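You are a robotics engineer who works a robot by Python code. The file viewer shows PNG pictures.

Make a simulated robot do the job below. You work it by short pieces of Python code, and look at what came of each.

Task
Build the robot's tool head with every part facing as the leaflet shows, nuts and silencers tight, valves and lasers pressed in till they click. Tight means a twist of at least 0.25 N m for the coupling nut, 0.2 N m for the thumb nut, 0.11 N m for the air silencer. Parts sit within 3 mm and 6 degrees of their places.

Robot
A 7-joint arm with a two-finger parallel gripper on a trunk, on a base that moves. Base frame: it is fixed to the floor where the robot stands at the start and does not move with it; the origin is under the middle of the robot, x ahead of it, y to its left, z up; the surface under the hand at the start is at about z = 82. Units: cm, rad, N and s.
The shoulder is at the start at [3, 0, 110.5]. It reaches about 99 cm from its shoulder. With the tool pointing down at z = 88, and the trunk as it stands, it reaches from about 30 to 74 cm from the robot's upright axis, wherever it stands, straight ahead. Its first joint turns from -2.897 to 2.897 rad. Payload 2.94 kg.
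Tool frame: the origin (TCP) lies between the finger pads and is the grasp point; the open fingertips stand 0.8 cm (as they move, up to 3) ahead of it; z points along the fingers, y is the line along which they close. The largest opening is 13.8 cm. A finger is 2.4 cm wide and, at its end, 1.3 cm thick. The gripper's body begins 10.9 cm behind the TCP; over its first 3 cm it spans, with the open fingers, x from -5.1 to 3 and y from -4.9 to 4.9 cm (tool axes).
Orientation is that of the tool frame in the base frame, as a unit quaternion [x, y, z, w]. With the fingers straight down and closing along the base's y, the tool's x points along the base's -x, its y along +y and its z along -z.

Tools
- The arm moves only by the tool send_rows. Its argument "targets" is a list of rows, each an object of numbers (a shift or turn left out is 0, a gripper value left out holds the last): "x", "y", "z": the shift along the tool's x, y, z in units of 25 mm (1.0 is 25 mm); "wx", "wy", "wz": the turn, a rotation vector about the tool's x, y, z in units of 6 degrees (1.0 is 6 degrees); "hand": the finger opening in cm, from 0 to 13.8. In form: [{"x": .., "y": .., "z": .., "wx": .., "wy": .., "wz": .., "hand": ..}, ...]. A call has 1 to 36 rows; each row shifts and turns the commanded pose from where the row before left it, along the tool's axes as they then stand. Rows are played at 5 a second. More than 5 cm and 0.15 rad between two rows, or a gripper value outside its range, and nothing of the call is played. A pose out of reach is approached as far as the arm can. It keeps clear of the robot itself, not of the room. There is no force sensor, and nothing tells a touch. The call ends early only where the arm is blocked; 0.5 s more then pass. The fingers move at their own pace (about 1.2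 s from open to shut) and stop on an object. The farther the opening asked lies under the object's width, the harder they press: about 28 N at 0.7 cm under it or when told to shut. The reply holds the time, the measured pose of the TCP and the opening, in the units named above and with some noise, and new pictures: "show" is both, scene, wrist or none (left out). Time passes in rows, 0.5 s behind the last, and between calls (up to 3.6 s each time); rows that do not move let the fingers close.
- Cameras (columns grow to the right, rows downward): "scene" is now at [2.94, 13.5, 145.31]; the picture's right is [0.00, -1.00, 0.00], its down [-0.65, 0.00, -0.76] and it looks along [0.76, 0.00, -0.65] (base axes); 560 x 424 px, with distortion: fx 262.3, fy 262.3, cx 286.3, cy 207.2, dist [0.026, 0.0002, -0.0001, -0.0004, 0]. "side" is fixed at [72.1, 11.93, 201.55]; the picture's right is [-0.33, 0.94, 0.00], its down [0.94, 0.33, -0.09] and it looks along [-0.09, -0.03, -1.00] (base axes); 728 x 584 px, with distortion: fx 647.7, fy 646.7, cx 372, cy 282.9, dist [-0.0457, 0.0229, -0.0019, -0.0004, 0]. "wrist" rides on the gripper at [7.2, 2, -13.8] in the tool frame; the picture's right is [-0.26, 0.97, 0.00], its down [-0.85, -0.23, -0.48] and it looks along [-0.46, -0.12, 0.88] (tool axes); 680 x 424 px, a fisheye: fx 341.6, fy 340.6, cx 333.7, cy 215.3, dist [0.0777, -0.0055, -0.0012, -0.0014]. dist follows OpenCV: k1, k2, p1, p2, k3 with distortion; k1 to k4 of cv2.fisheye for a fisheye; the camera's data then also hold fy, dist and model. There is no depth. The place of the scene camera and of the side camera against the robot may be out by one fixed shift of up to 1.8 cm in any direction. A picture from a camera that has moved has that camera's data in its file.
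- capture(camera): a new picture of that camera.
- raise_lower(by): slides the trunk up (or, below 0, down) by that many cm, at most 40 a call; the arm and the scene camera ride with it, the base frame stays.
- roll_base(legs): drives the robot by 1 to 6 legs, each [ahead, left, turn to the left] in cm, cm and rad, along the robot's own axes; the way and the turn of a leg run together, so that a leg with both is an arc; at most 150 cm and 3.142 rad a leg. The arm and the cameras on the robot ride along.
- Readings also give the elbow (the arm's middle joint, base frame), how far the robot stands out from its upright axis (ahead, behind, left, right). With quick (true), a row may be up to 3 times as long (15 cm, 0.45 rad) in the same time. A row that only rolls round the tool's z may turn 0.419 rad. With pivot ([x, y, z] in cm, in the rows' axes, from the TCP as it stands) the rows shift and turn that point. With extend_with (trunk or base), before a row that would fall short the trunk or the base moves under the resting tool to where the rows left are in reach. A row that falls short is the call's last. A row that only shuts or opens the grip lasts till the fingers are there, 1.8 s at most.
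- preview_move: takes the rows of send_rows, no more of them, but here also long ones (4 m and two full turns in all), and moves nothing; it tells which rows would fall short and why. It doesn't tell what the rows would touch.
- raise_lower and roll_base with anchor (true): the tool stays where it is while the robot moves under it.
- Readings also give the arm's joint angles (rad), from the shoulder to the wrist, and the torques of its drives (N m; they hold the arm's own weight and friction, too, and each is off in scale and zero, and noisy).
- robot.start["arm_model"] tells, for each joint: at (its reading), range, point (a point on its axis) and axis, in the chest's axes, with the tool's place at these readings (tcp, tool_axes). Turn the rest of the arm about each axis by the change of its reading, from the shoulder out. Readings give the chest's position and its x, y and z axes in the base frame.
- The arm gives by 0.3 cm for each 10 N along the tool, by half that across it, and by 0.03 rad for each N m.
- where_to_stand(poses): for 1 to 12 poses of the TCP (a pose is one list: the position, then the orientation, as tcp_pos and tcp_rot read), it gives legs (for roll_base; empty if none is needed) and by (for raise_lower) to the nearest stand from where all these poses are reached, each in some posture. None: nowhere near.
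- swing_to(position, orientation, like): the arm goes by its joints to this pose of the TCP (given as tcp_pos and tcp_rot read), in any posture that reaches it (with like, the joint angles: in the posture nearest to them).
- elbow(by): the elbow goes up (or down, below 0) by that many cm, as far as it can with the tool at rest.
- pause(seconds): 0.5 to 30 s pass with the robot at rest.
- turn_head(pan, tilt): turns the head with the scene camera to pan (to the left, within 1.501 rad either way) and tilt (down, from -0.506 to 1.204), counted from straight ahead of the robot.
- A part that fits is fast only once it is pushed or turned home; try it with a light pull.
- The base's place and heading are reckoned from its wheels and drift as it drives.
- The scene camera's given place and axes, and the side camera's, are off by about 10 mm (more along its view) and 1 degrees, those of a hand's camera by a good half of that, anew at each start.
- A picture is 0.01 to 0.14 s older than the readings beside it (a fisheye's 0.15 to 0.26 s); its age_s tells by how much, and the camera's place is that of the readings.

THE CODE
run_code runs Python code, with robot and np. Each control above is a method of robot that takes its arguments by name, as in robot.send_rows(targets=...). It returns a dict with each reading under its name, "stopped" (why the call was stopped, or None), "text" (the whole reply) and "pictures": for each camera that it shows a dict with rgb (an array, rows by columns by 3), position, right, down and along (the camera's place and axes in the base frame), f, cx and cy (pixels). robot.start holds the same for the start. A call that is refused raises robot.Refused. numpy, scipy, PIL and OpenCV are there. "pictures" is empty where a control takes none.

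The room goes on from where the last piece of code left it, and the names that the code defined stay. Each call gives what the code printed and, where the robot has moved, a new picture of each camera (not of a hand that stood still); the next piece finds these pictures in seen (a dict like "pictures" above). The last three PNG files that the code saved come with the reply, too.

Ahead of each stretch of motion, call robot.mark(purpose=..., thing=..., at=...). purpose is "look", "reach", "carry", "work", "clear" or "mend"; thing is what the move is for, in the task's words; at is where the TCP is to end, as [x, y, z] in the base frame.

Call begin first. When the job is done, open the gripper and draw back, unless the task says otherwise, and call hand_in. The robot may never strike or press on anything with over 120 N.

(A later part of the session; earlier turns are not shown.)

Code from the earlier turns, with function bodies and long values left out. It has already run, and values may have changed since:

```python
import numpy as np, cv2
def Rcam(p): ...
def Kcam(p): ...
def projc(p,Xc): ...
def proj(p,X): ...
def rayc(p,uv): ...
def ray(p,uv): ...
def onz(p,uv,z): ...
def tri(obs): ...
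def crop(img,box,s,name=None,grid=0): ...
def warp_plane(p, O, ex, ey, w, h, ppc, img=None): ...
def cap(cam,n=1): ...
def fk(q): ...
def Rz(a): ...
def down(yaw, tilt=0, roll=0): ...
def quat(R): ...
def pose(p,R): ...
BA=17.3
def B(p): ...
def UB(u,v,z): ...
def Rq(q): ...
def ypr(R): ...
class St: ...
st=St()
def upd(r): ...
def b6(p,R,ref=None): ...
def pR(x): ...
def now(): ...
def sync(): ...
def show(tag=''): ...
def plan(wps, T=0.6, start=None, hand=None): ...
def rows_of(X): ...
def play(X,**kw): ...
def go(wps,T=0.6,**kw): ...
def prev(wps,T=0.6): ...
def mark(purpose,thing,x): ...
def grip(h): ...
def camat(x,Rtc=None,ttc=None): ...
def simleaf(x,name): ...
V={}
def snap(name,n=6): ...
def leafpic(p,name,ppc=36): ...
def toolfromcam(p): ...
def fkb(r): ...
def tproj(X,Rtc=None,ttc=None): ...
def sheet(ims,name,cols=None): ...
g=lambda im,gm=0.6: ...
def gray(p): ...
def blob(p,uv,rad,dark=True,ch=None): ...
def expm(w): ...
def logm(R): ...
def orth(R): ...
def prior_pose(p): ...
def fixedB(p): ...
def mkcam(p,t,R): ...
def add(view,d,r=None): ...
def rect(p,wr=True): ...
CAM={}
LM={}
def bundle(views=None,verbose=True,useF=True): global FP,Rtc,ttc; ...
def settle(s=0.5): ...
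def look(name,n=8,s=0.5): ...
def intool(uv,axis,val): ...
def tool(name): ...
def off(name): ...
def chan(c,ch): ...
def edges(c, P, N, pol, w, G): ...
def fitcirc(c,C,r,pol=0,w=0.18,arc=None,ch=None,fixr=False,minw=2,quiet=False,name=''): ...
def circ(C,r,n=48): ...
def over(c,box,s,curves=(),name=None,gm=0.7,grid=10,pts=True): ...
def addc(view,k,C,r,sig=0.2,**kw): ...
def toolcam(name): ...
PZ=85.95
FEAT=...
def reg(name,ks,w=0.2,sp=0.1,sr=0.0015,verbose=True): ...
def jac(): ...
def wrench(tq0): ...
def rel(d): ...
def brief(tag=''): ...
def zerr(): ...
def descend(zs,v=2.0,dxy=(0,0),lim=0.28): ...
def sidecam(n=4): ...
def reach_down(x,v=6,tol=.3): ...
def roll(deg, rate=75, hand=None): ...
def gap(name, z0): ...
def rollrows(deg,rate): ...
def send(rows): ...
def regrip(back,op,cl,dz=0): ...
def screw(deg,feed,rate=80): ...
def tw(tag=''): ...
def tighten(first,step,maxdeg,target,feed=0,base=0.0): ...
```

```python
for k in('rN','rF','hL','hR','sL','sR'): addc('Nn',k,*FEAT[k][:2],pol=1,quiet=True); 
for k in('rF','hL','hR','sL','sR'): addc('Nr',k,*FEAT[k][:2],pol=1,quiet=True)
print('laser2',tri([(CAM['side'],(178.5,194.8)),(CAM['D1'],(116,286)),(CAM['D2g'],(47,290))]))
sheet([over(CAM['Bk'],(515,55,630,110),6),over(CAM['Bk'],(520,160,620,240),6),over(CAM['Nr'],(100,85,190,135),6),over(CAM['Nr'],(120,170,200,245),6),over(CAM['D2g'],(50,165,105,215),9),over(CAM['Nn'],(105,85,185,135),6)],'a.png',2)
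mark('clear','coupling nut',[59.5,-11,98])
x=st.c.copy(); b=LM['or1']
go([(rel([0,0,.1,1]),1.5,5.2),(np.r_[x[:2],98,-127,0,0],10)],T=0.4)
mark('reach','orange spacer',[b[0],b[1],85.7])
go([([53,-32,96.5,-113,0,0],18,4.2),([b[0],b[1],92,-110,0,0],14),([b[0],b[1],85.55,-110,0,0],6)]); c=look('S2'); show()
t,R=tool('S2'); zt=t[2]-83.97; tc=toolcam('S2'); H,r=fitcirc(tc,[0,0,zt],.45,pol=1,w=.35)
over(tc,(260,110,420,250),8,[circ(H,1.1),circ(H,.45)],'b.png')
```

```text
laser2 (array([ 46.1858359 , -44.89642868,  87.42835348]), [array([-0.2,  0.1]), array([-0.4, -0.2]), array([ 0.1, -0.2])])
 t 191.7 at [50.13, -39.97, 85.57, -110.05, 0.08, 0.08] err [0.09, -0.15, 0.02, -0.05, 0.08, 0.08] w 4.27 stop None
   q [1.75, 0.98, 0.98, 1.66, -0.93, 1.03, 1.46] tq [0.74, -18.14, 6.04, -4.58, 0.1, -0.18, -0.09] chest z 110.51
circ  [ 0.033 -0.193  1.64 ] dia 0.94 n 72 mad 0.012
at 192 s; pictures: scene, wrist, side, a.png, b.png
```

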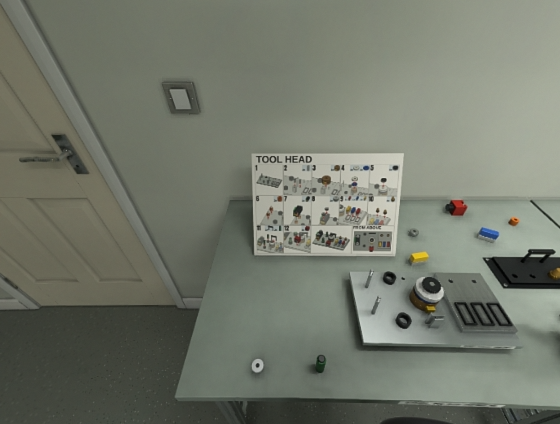

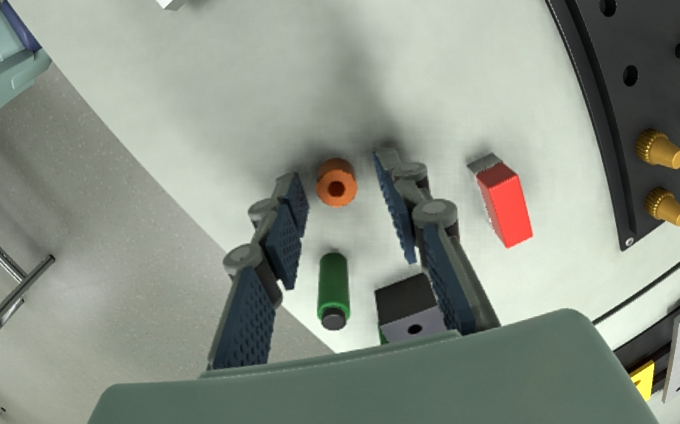

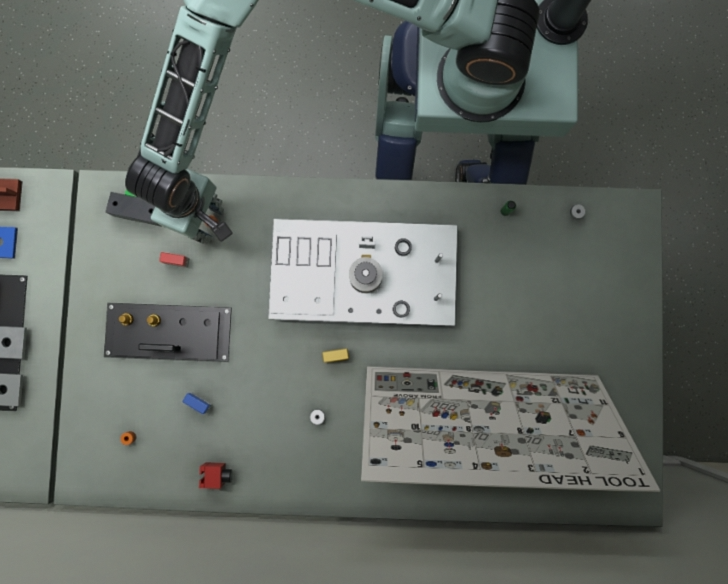

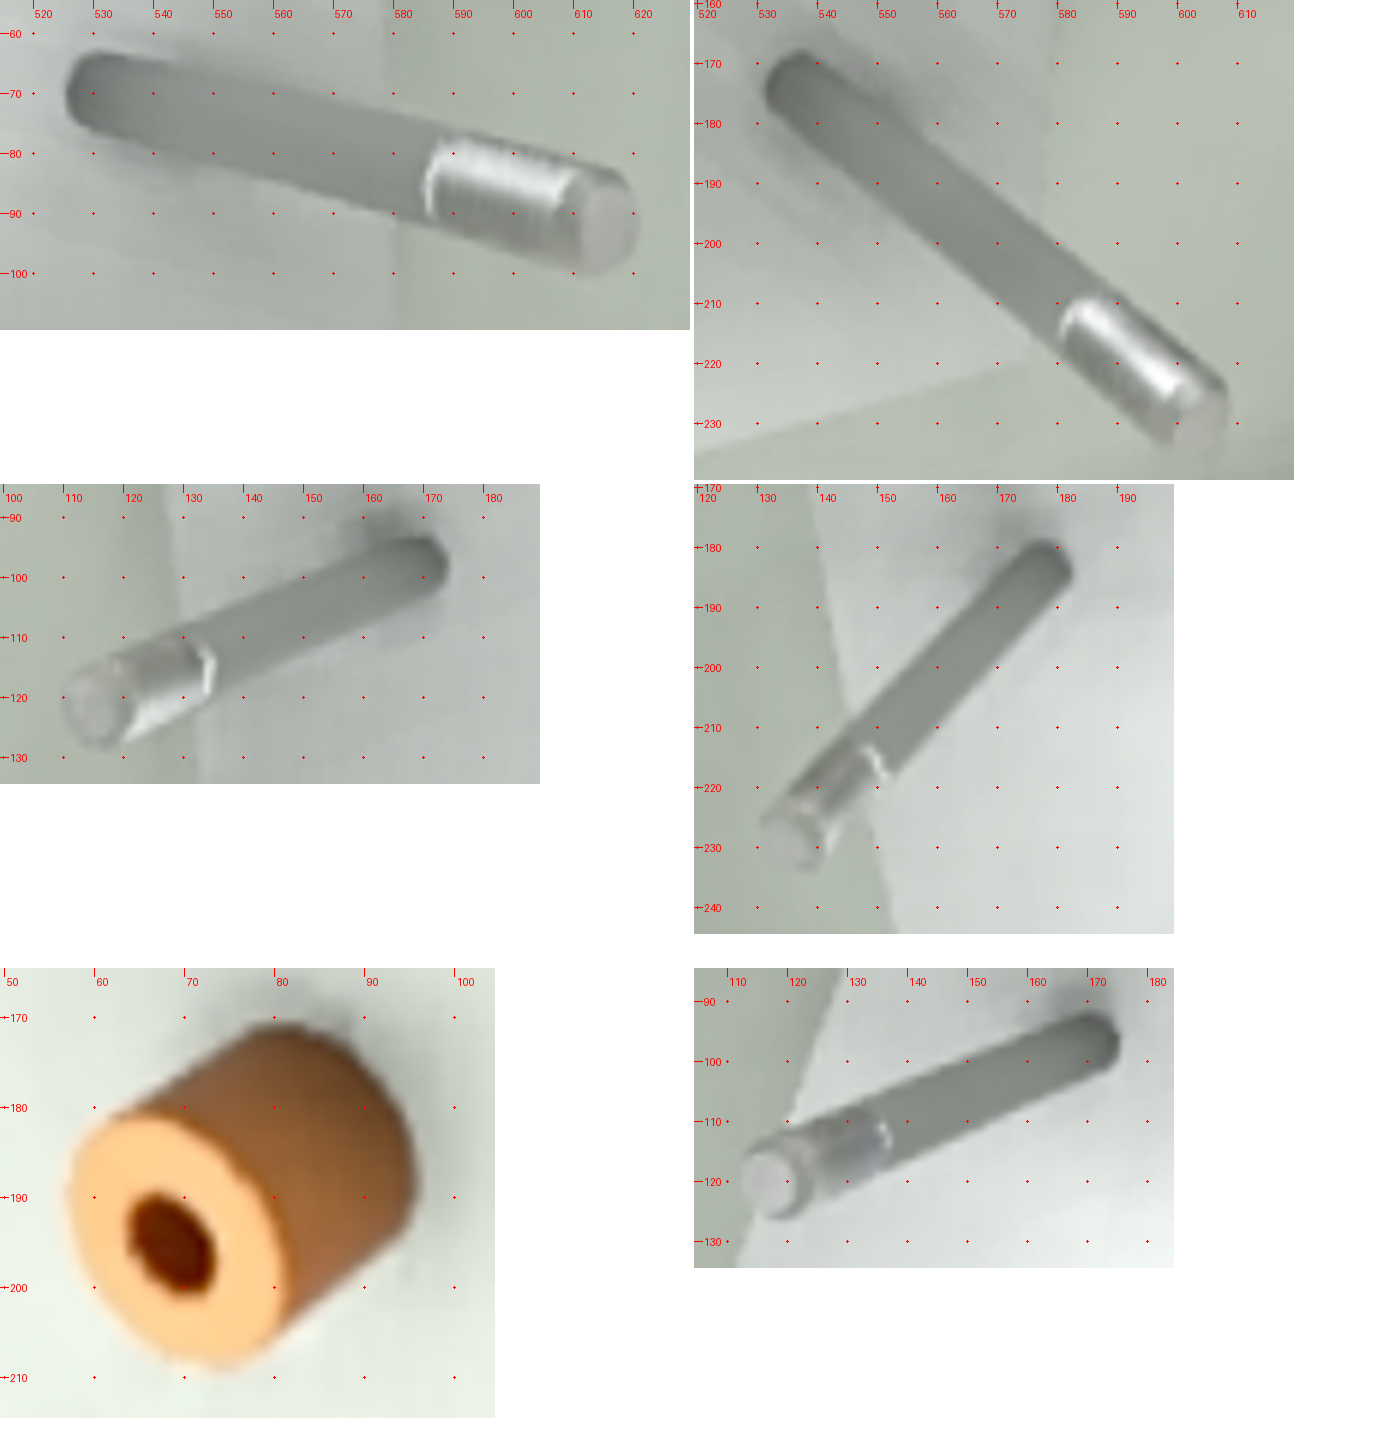

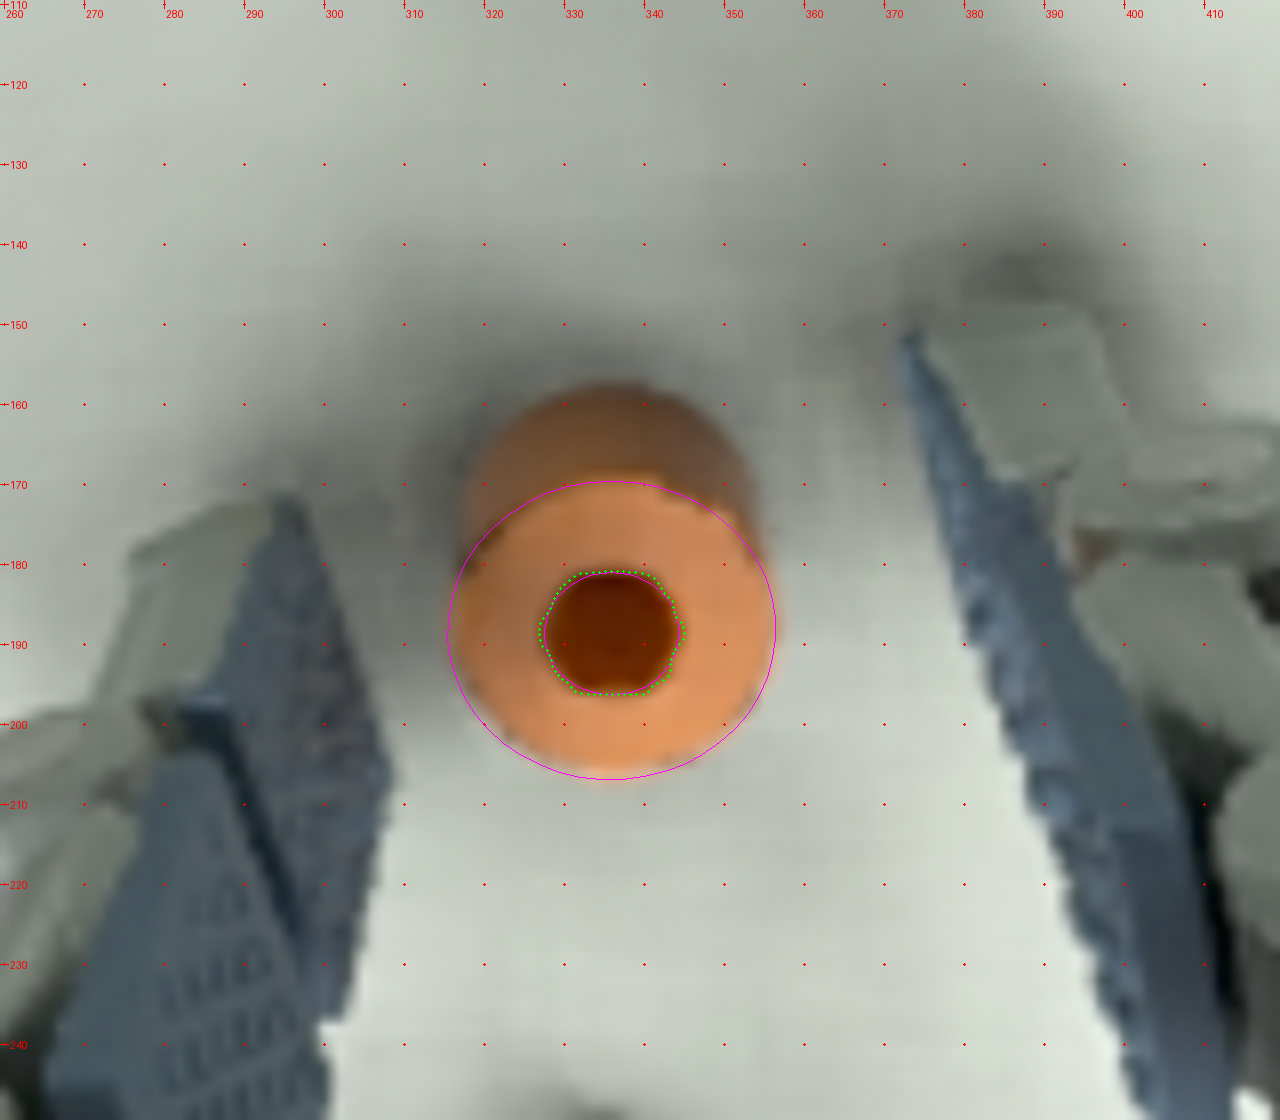

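```python
reg('Bk',['rN','hL','hR','sR'],verbose=False); reg('Nr',['rF','hL','hR','sL','sR'],verbose=False); reg('Nn',['rN','rF','hL','hR','sL','sR'],verbose=False); reg('D1h',['dL','hL','hR','rN','rF'],verbose=False)
tN=tri([(CAM['Bk'],(615.8,91.3)),(CAM['Nr'],(135.6,229.2)),(CAM['Nn'],(117.3,120.3)),(CAM['D1h'],(212.5,10.5))]); tF=tri([(CAM['Bk'],(603.8,229.5)),(CAM['Nr'],(114.8,121.7))]); print(tN,tF)
grip(1.3); c=look('Sg',s=0); show('grip'); tc=toolcam('Sg'); H,r=fitcirc(tc,[0,0,zt],.47,pol=1,w=.3)
if abs(st.w-2.2)<.2 and np.hypot(*H[:2])<.15:
    mark('carry','orange spacer',[62.9,1.5,89.6])
    go([(rel([0,0,5]),8),([56,-27,98.4,-80,0,0],16),([62.88,1.55,98.4,0,0,0],18),([62.88,1.55,97.1,0,0,0],4)]); c=look('Sh'); show()
    over(CAM['Sh'],(140,0,540,300),3.5,[circ(FEAT[k][0],FEAT[k][1]) for k in FEAT]+[circ(tF[0],.4),circ(tN[0],.4)],'a.png',grid=20)
```

```text
(array([56.07363027,  1.52982791, 93.07255659]), [array([-1.1,  0.4]), array([-0.5,  0.3]), array([-0. , -0.1]), array([-0.4, -0.1])]) (array([62.89835201,  1.53965715, 93.09195668]), [array([-0.5,  0. ]), array([-0.5,  0.1])])
grip t 192.4 at [50.13, -39.97, 85.57, -110.05, 0.08, 0.08] err [0.09, -0.15, 0.02, -0.05, 0.08, 0.08] w 2.21 stop None
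   q [1.75, 0.98, 0.98, 1.66, -0.93, 1.03, 1.46] tq [0.65, -17.73, 5.99, -4.96, 0.1, -0.25, -0.1] chest z 110.51
circ  [ 0.037 -0.007  1.64 ] dia 0.969 n 72 mad 0.011
 t 197.9 at [62.89, 1.34, 97.24, 0.31, 0.04, 0.23] err [0.01, -0.21, 0.14, 0.31, 0.04, 0.23] w 2.21 stop None
   q [1.35, 0.82, 1.59, 2.15, -0.9, 1.2, 0.68] tq [0.69, -10.25, 5.81, -5.13, 0.11, -0.21, -0.06] chest z 110.51
at 198 s; pictures: scene, wrist, side, a.png
```

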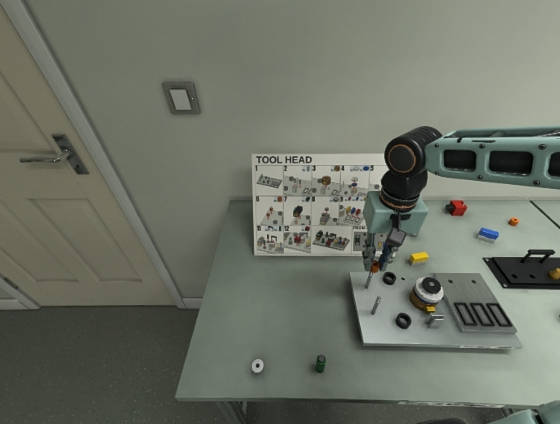

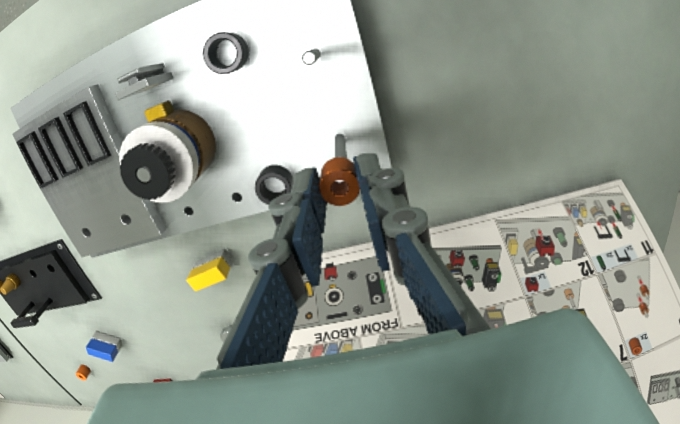

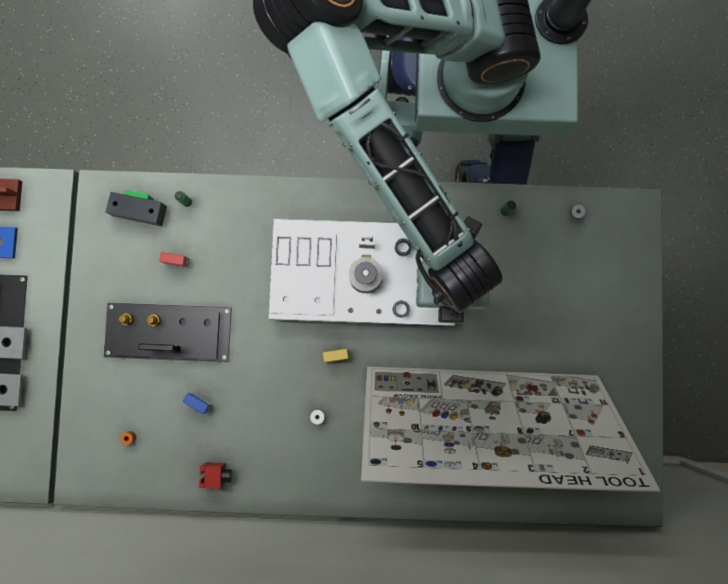

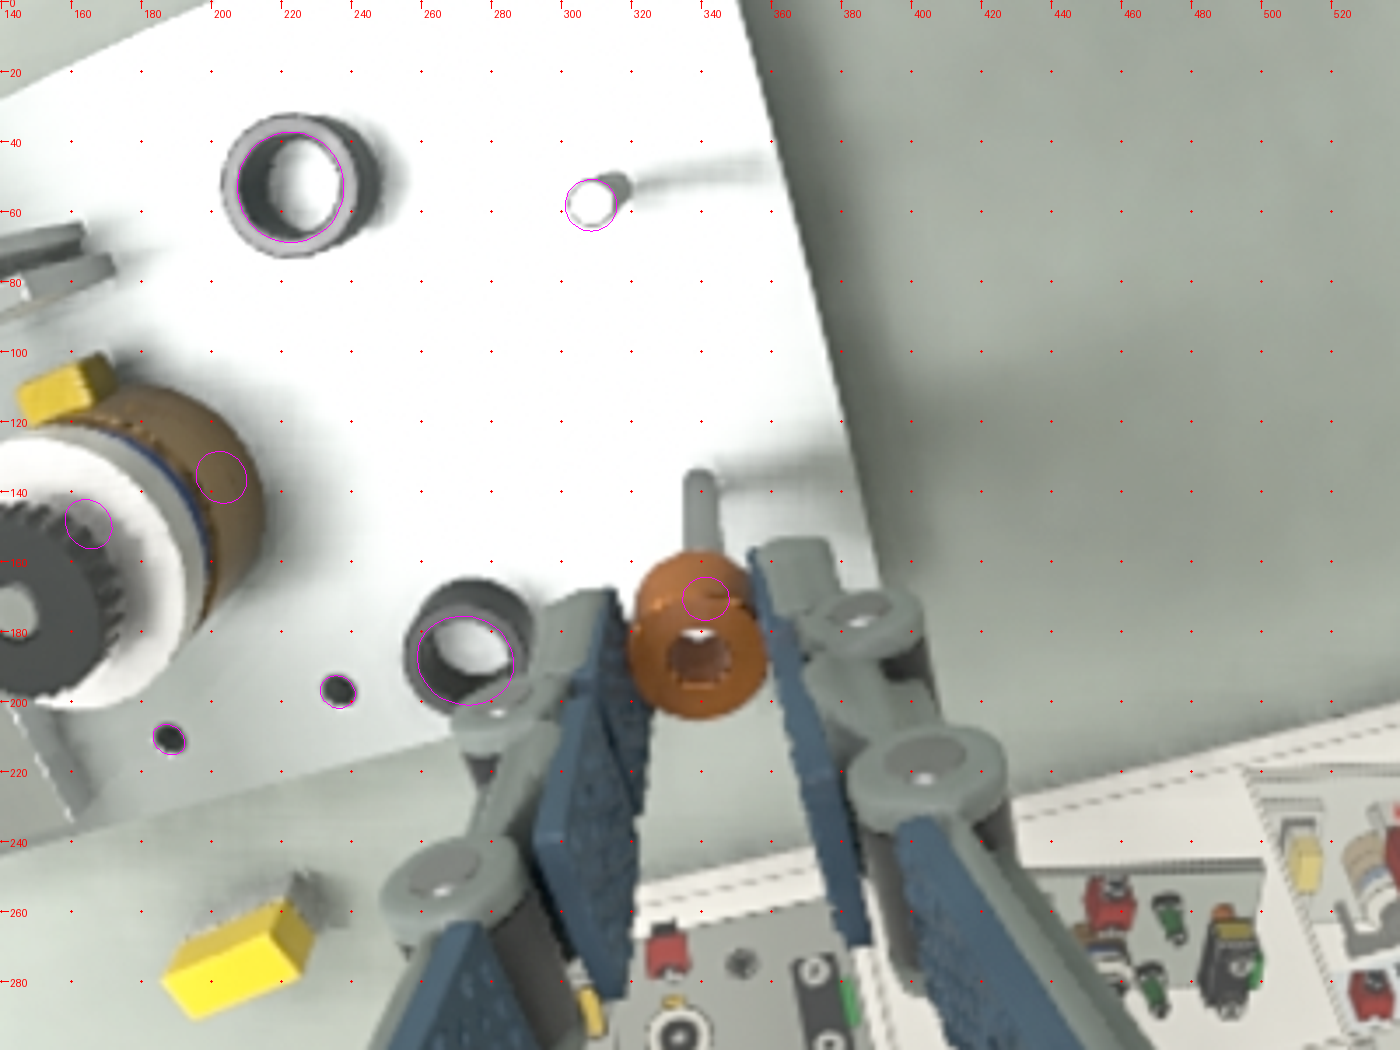

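```python
TN=np.array([56.09,1.53]); TF=np.array([62.89,1.53])
t,R=reg('Sh',['rN','hL','hR'],w=.22)
print('near stud base',fitcirc(CAM['Sh'],[*TN,93.0],.4,pol=0,w=.12,quiet=True))
tc=toolcam('Sh'); H2,r=fitcirc(tc,[H[0],H[1],zt],1.1,pol=0,w=.15,arc=[(130,230)],ch=(1,0,-1),fixr=True)
bore=t+R@np.r_[H[:2],3.64]; d=TF-bore[:2]; print('bore',bore,d)
if np.hypot(*d)<.3 and np.hypot(*(H2-H)[:2])<.06:
    TQ0=st.tq.copy()
    k=descend([95.9],dxy=d,lim=.4)
    if k is None: k=descend([89.25],v=5)
    c=look('Sk'); t,R=reg('Sk',['rN'],w=.3)
```

```text
reg Sh d [0.02 0.03 0.04] [-0.03 -0.02 -0.05] res {'rN': [0.2, -0.1], 'hL': [-0.1, 0.1], 'hR': [-0.1, 0.1]} dr [-0.01 -0.   -0.01]
   tool [62.915  1.358 97.293] [0.17 0.03 0.16] off [ 0.03 -0.19  0.19  0.17  0.03  0.16]
near stud base (array([56.08088791,  1.48358331, 93.        ]), np.float64(0.36497059192245895))
circ  [ 0.099 -0.012  1.64 ] dia 2.2 n 25 mad 0.007
bore [62.88020906  1.3614482  93.65273535] [0.00979094 0.1685518 ]
at 198 s; pictures: none, as the robot has not moved
```

```python
TQ0=st.tq.copy()
k=descend([95.95],dxy=(0.01,0.14),lim=.42)
if k is None: k=descend([89.25],v=5)
c=look('Sk'); t,R=reg('Sk',['rN'],w=.3)
```

```text
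z95.95 at [62.91, 1.68, 96.05, 0.08] err [0.02, -0.01, 0.1, 0.08, -0.08, 0.24] w 2.21 F [1.3, -0.4, 0.4, 0.1, 0.4, -0.0] tq7 -0.06 
z89.25 at [62.96, 1.61, 89.65, 0.31] err [0.07, -0.08, 0.4, 0.31, -0.11, 0.02] w 2.21 F [6.0, -0.8, 6.7, 0.5, 2.0, 0.2] tq7 -0.13 
reg Sk d [ 0.02  0.03 -0.01] [ 0. -0. -0.] res {'rN': [0.0, 0.0]} dr [-0.01]
   tool [62.944  1.574 89.629] [ 0.21 -0.01  0.13] off [ 0.05 -0.12  0.38  0.21 -0.01  0.13]
at 202 s; pictures: scene, wrist, side
```

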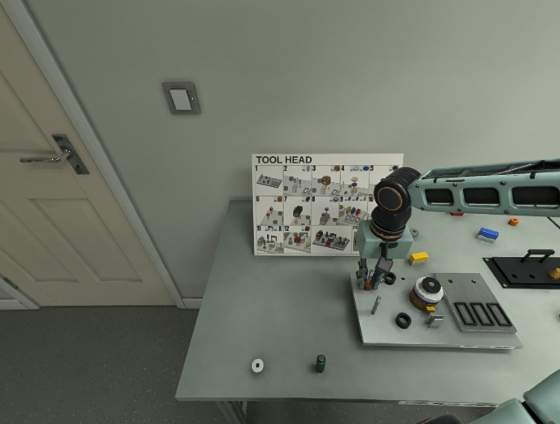

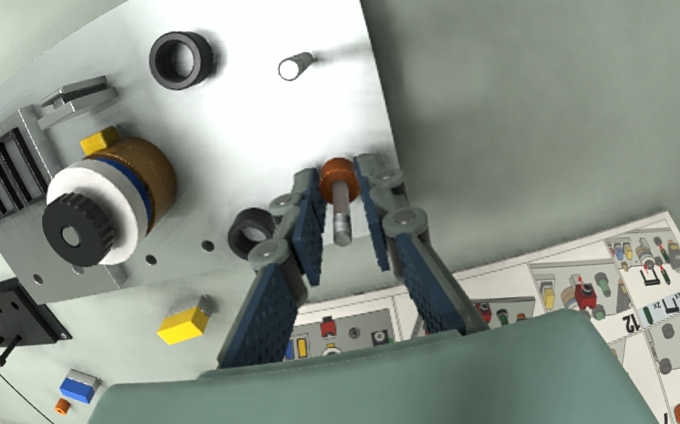

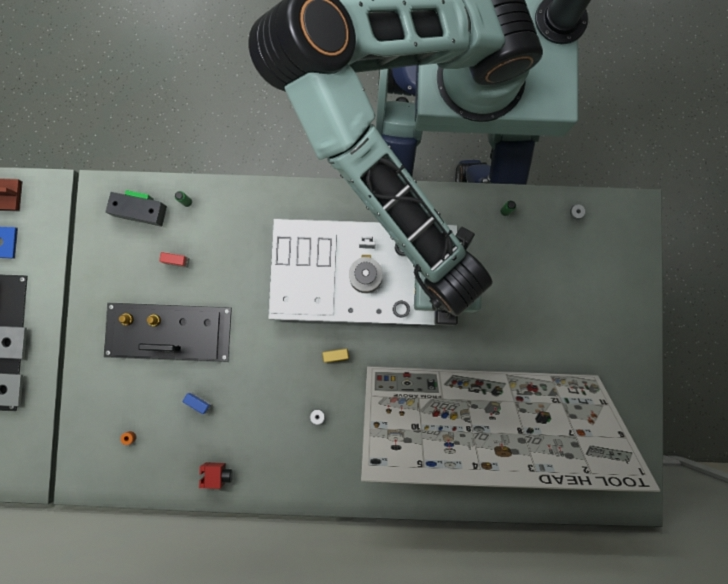

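```python
for v,p in V.items():
    if p['model']=='fisheye': p['pri']=prior_pose(p)
    else: p['fixB']=fixedB(p)
_pp=prior_pose; _fb=fixedB
def prior_pose(p):
    if 'pri' not in p: p['pri']=_pp(p)
    return p['pri']
def fixedB(p): return p['fixB']
BO=np.zeros(3)
def B(p):
    p=np.atleast_2d(p); o=p@Rz(BA)+BO; return o[0] if len(o)==1 else o
def UB(u,v,z): return Rz(BA)@(np.array([u,v,z],float)-BO)
mark('clear','orange spacer',[62.9,1.5,99])
x=st.c.copy()
go([(rel([0,0,.35]),1.5,4.2),(np.r_[x[:2],99,0,0,0],12)],T=0.4); show()
mark('reach','orange spacer',[64,-29.7,99])
e0=now()-st.c
r=robot.roll_base(legs=[[1.1,-31.2,0]]); upd(r); print(r['text'])
c=look('A1'); st.c[:2]=now()[:2]-e0[:2]; st.c[3]=now()[3]-e0[3]; V['A1']['c']=st.c.copy(); show()
over(CAM['A1'],(0,0,680,424),2.2,[circ(FEAT[k][0],FEAT[k][1]) for k in FEAT]+[circ(LM[k],.35) for k in('kNL','kFL','kNR','or2','nut2')],'a.png',grid=20)
```

```text
t 203.6 at [62.84, 1.49, 99.05, 0.19, -0.11, 0.02] err [-0.05, -0.2, 0.05, 0.19, -0.11, 0.02] w 4.21 stop None
   q [1.36, 0.8, 1.63, 2.13, -0.86, 1.23, 0.66] tq [0.57, -9.47, 5.47, -5.2, 0.07, -0.24, -0.03] chest z 110.52
time_s: 207.0
tcp_pos: [69.86, -9.79, 99.12]
tcp_rot: [-0.149, 0.989, 0.001, -0.001]
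width: 4.21
joint angles: [1.365, 0.801, 1.63, 2.128, -0.86, 1.234, 0.66]
joint torques: [0.96, -9.9, 5.83, -5.53, 0.09, -0.19, -0.05]
elbow: [48.32, -35.79, 136.02]
trunk travel left (down, up): [-32.5, 12.8]
robot x, y, heading: [29.97, -15.93, 0.295]
stands out: [44.9, 28.3, 28.3, 32.1]
chest position: [30.17, -15.91, 110.59]
chest axes: [[0.9565, 0.2918, 0.0001], [-0.2918, 0.9565, -0.0002], [-0.0002, 0.0001, 1.0]]
head pan, tilt: [0.0, 0.714]
 t 207.5 at [63.8, -30.17, 99.11, -0.16, -0.1, 0.13] err [-0.05, -0.2, 0.11, 0.19, -0.1, 0.13] w 4.21 stop None
   q [1.36, 0.8, 1.63, 2.13, -0.86, 1.23, 0.66] tq [1.02, -10.03, 5.74, -5.21, 0.11, -0.22, -0.1] chest z 110.59
at 208 s; pictures: scene, wrist, side, a.png
```

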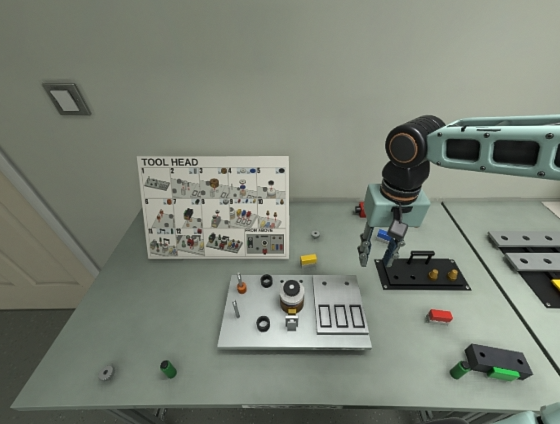

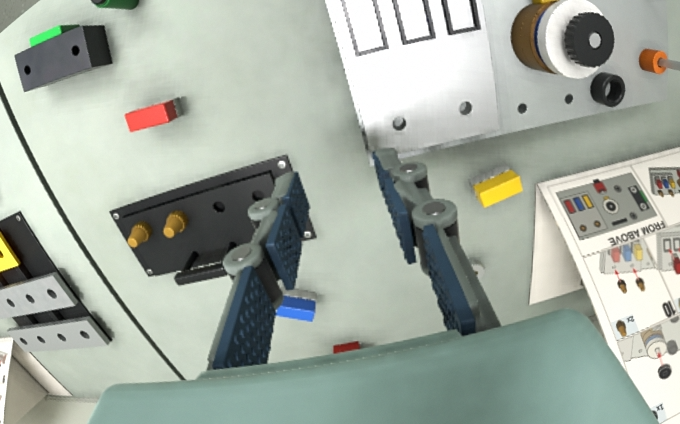

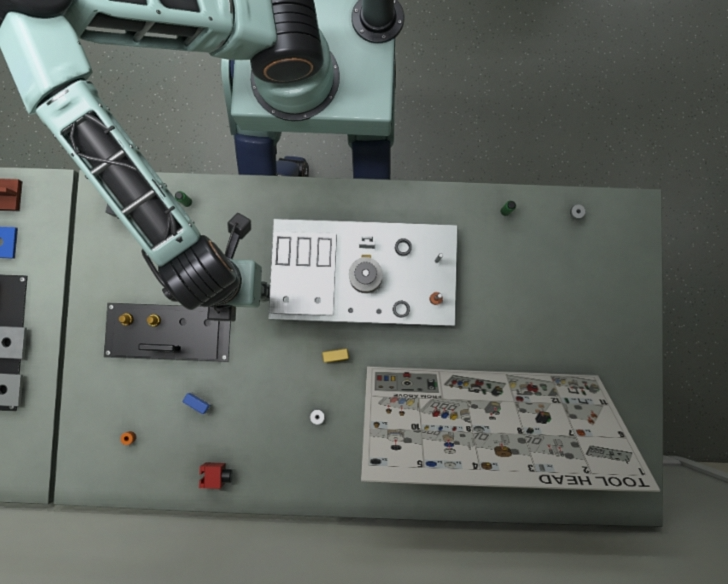

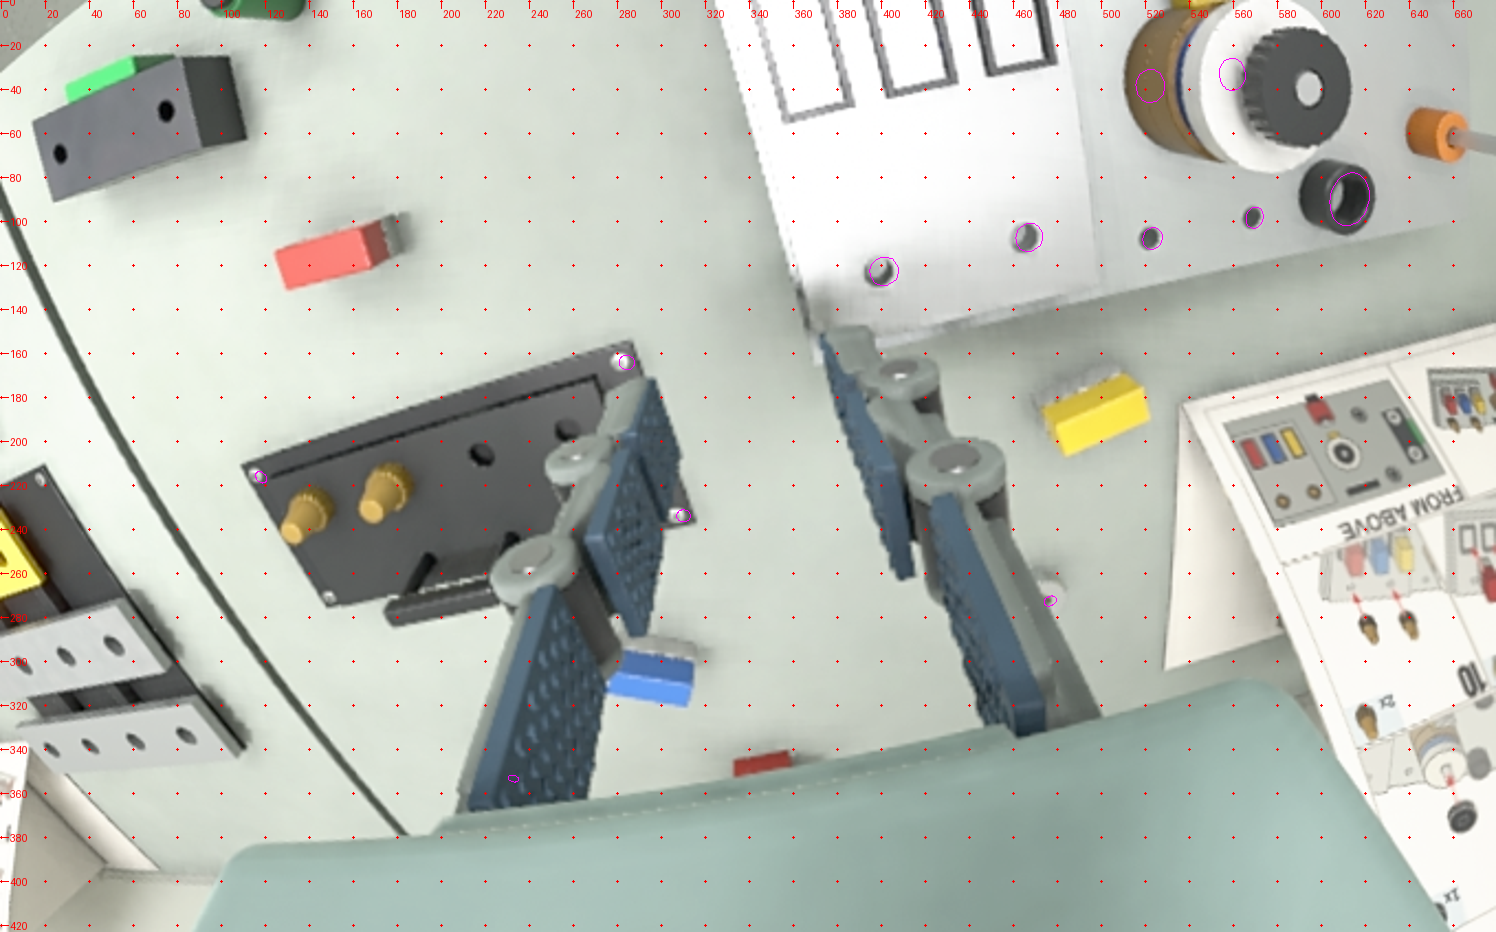

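```python
FEAT['kNL']=(LM['kNL']+[0,-.05,-.03],.4,-1); FEAT['kNR']=(LM['kNR']+[0,-.05,-.03],.38,-1)
t,R=reg('A1',['sL','sR','hL','hR','kNL','kNR'],w=.3,sp=.5,sr=.003)
t0,R0=prior_pose(V['A1']); dd=t-t0; dy=ypr(R)[0]-ypr(R0)[0]; print(dd,dy)
SHIFT=np.array([dd[0],dd[1],-.03])
CB=cap('scene',6); V['sceneB']=CB
b=LM['or2']
wp=[([b[0]+.05,b[1]+.05,91,-25,0,0],18)]
prev(wp+[([b[0],b[1],85.5,-25,0,0],6)])
mark('reach','orange spacer',[b[0],b[1],85.6])
go(wp); c=look('T1'); show()
C,r=fitcirc(c,b,.47,pol=1,w=.35); print(off('T1').round(2))
over(c,(260,90,420,230),8,[circ(C,1.1)],'a.png')
```

```text
reg A1 d [ 0.07  0.3  -0.06] [-0.04 -0.1   0.16] res {'sL': [0.1, -0.2], 'sR': [-0.1, -0.1], 'hL': [-0.0, 0.2], 'hR': [-0.1, -0.0], 'kNL': [0.1, 0.1], 'kNR': [0.1, 0.1]} dr [ 0.01  0.03 -0.    0.   -0.01  0.03]
   tool [ 63.918 -29.901  98.98 ] [-0.05 -0.    0.09] off [ 0.07  0.07 -0.02  0.31 -0.    0.09]
[ 0.07003768  0.23644122 -0.09021502] 0.15689761516843864
18 rows: every row is in reach
 t 211.7 at [89.96, -52.52, 90.97, -24.64, -0.01, 0.11] err [0.08, -0.08, -0.03, 0.36, -0.01, 0.11] w 4.21 stop None
   q [0.71, 1.3, 1.08, 0.67, -1.02, 1.5, 0.29] tq [0.53, -24.44, 4.43, -4.2, 0.17, -0.21, -0.09] chest z 110.61
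circ  [ 89.814 -52.782  84.017] dia 0.951 n 72 mad 0.012
[ 0.1  -0.02 -0.02  0.34 -0.03  0.12]
at 212 s; pictures: scene, wrist, side, a.png
```

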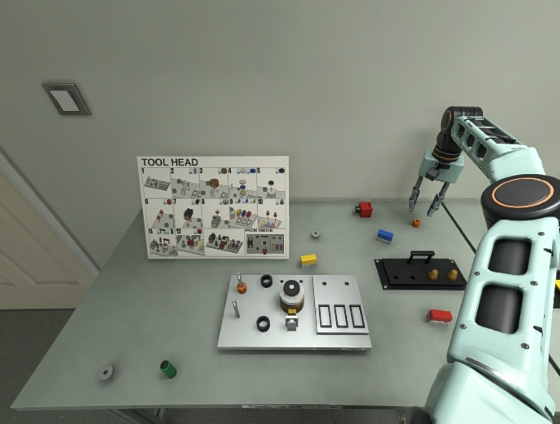

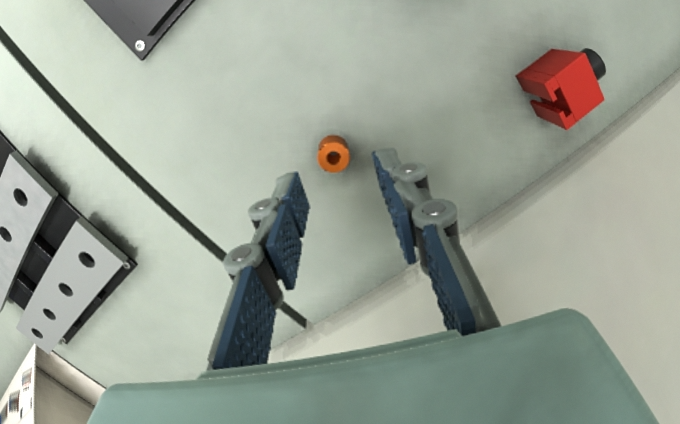

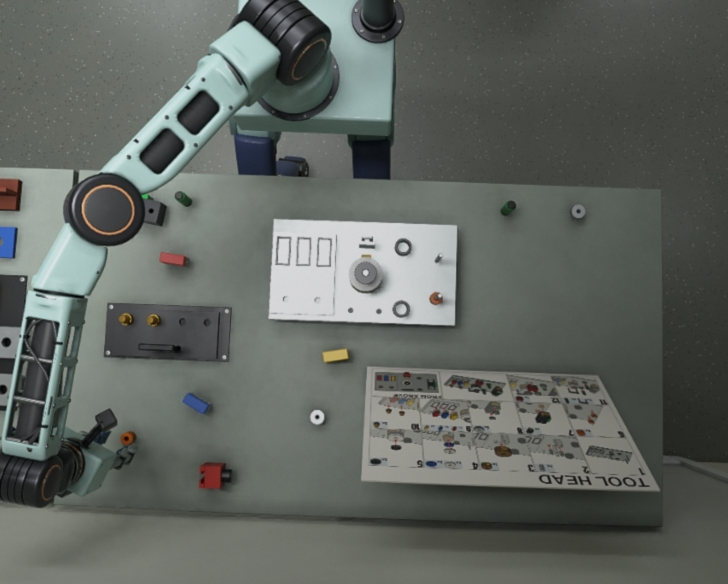

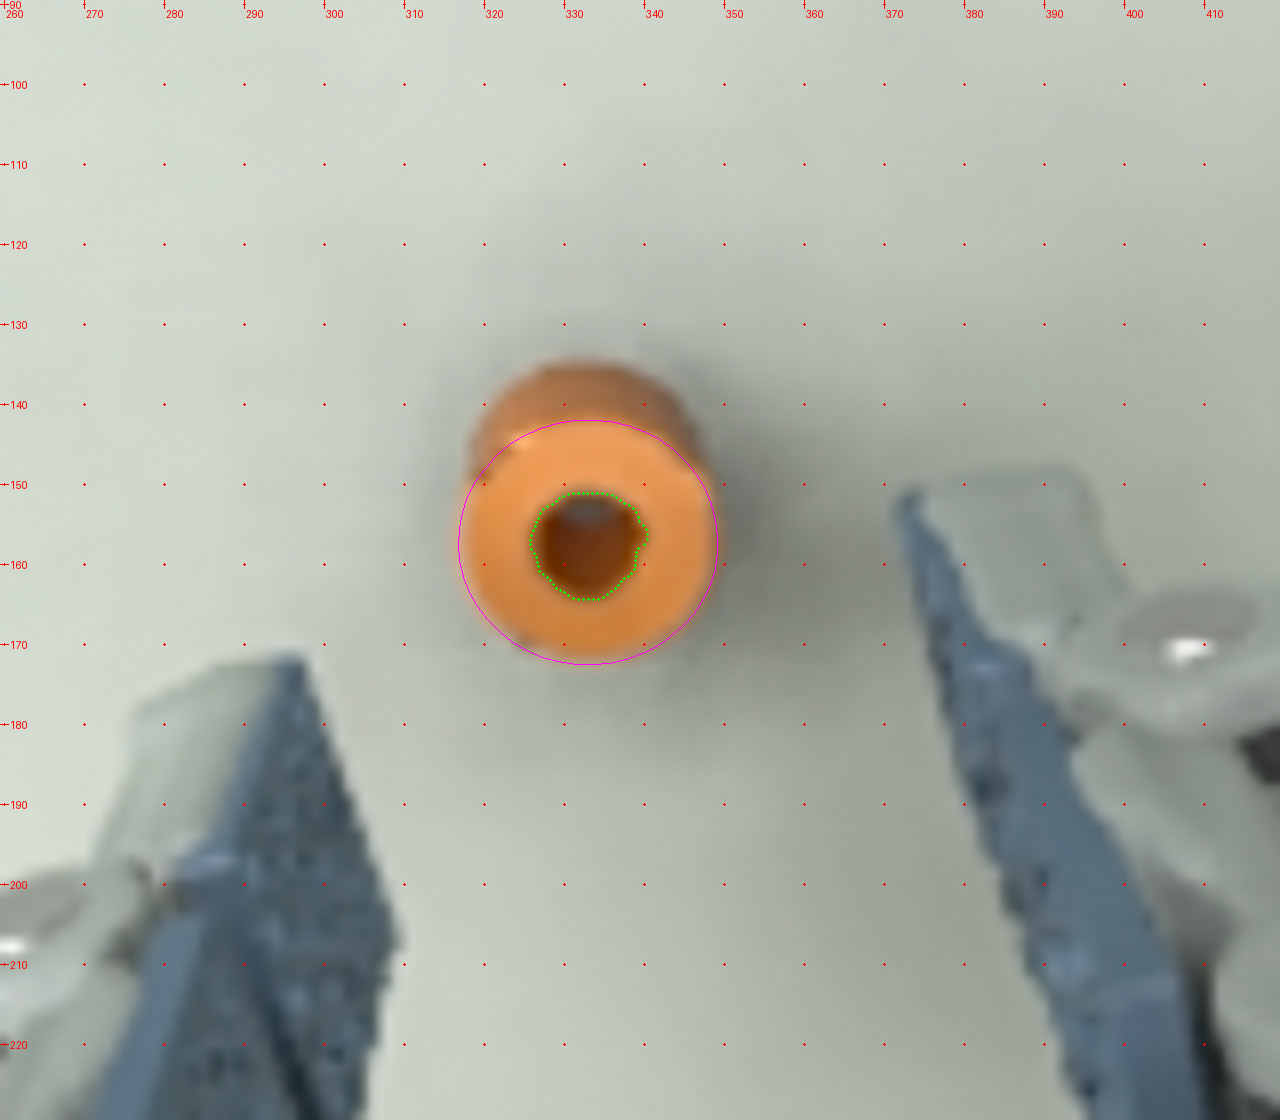

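```python
go([([C[0]-.06,C[1]+.02,85.6,-25,0,0],6)]); c=look('T2'); show()
t,R=tool('T2'); zt=t[2]-84.0; tc=toolcam('T2'); H,r=fitcirc(tc,[0,0,zt],.47,pol=1,w=.35)
ok=np.abs((now()-st.c)[:3]).max()<.3 and abs(st.w-4.2)<.15 and np.hypot(*H[:2])<.3 and abs(r-.47)<.05
if ok:
    grip(1.3); c=look('Tg',s=0); show('grip'); tc=toolcam('Tg'); H,r=fitcirc(tc,[H[0],0,zt],.47,pol=1,w=.25)
    ok=abs(st.w-2.2)<.2 and abs(H[1])<.1
if ok:
    mark('carry','orange spacer',[56.1,1.5,89.6])
    gx=TN-SHIFT[:2]
    go([(rel([0,0,5]),8),([78,-37,98.4,-15,0,0],18),([*gx,98.4,0,0,0],18),([*gx,97.15,0,0,0],4)]); c=look('Th'); show()
    t,R=reg('Th',['rN','rF'],w=.35,sp=.2)
    over(CAM['Th'],(140,0,540,300),3.5,[circ(FEAT[k][0],FEAT[k][1]) for k in FEAT]+[circ([*TF,93.05],.4),circ([*TN,PZ],.4)],'a.png',grid=20)
    bore=t+R@np.r_[H[:2],zt+2]; d=TN-bore[:2]; print('bore',bore,d)
```

```text
t 214.1 at [89.95, -52.81, 85.48, -24.64, -0.12, 0.11] err [0.19, -0.04, -0.12, 0.36, -0.12, 0.11] w 4.21 stop None
   q [0.73, 1.37, 1.09, 0.7, -1.07, 1.43, 0.31] tq [0.8, -25.14, 4.93, -4.18, 0.15, -0.23, -0.06] chest z 110.3
circ  [ 0.114 -0.176  1.541] dia 0.965 n 72 mad 0.011
grip t 215.3 at [89.95, -52.81, 85.48, -24.64, -0.01, 0.11] err [0.19, -0.04, -0.12, 0.36, -0.01, 0.11] w 2.18 stop None
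   q [0.73, 1.37, 1.09, 0.7, -1.07, 1.43, 0.31] tq [0.69, -24.75, 4.82, -4.42, 0.15, -0.16, -0.09] chest z 110.3
circ  [0.135 0.006 1.541] dia 0.927 n 72 mad 0.017
 t 221.3 at [55.79, 1.13, 97.29, 0.06, 0.02, 0.11] err [-0.23, -0.16, 0.14, 0.06, 0.02, 0.11] w 2.18 stop None
   q [0.41, 0.66, 1.45, 2.11, -0.76, 1.08, 1.42] tq [0.72, -9.48, 5.0, -5.81, 0.1, -0.16, -0.04] chest z 110.44
reg Th d [ 0.18 -0.19 -0.12] [ 0.01  0.02 -0.07] res {'rN': [0.4, 0.2], 'rF': [-0.5, -0.3]} dr [-0.    0.09]
   tool [56.021  1.219 97.073] [-0.01 -0.05  0.11] off [ 0.   -0.07 -0.08 -0.01 -0.05  0.11]
bore [55.8828286   1.23168016 93.53185061] [0.2071714  0.29831984]
at 221 s; pictures: scene, wrist, side, a.png
```

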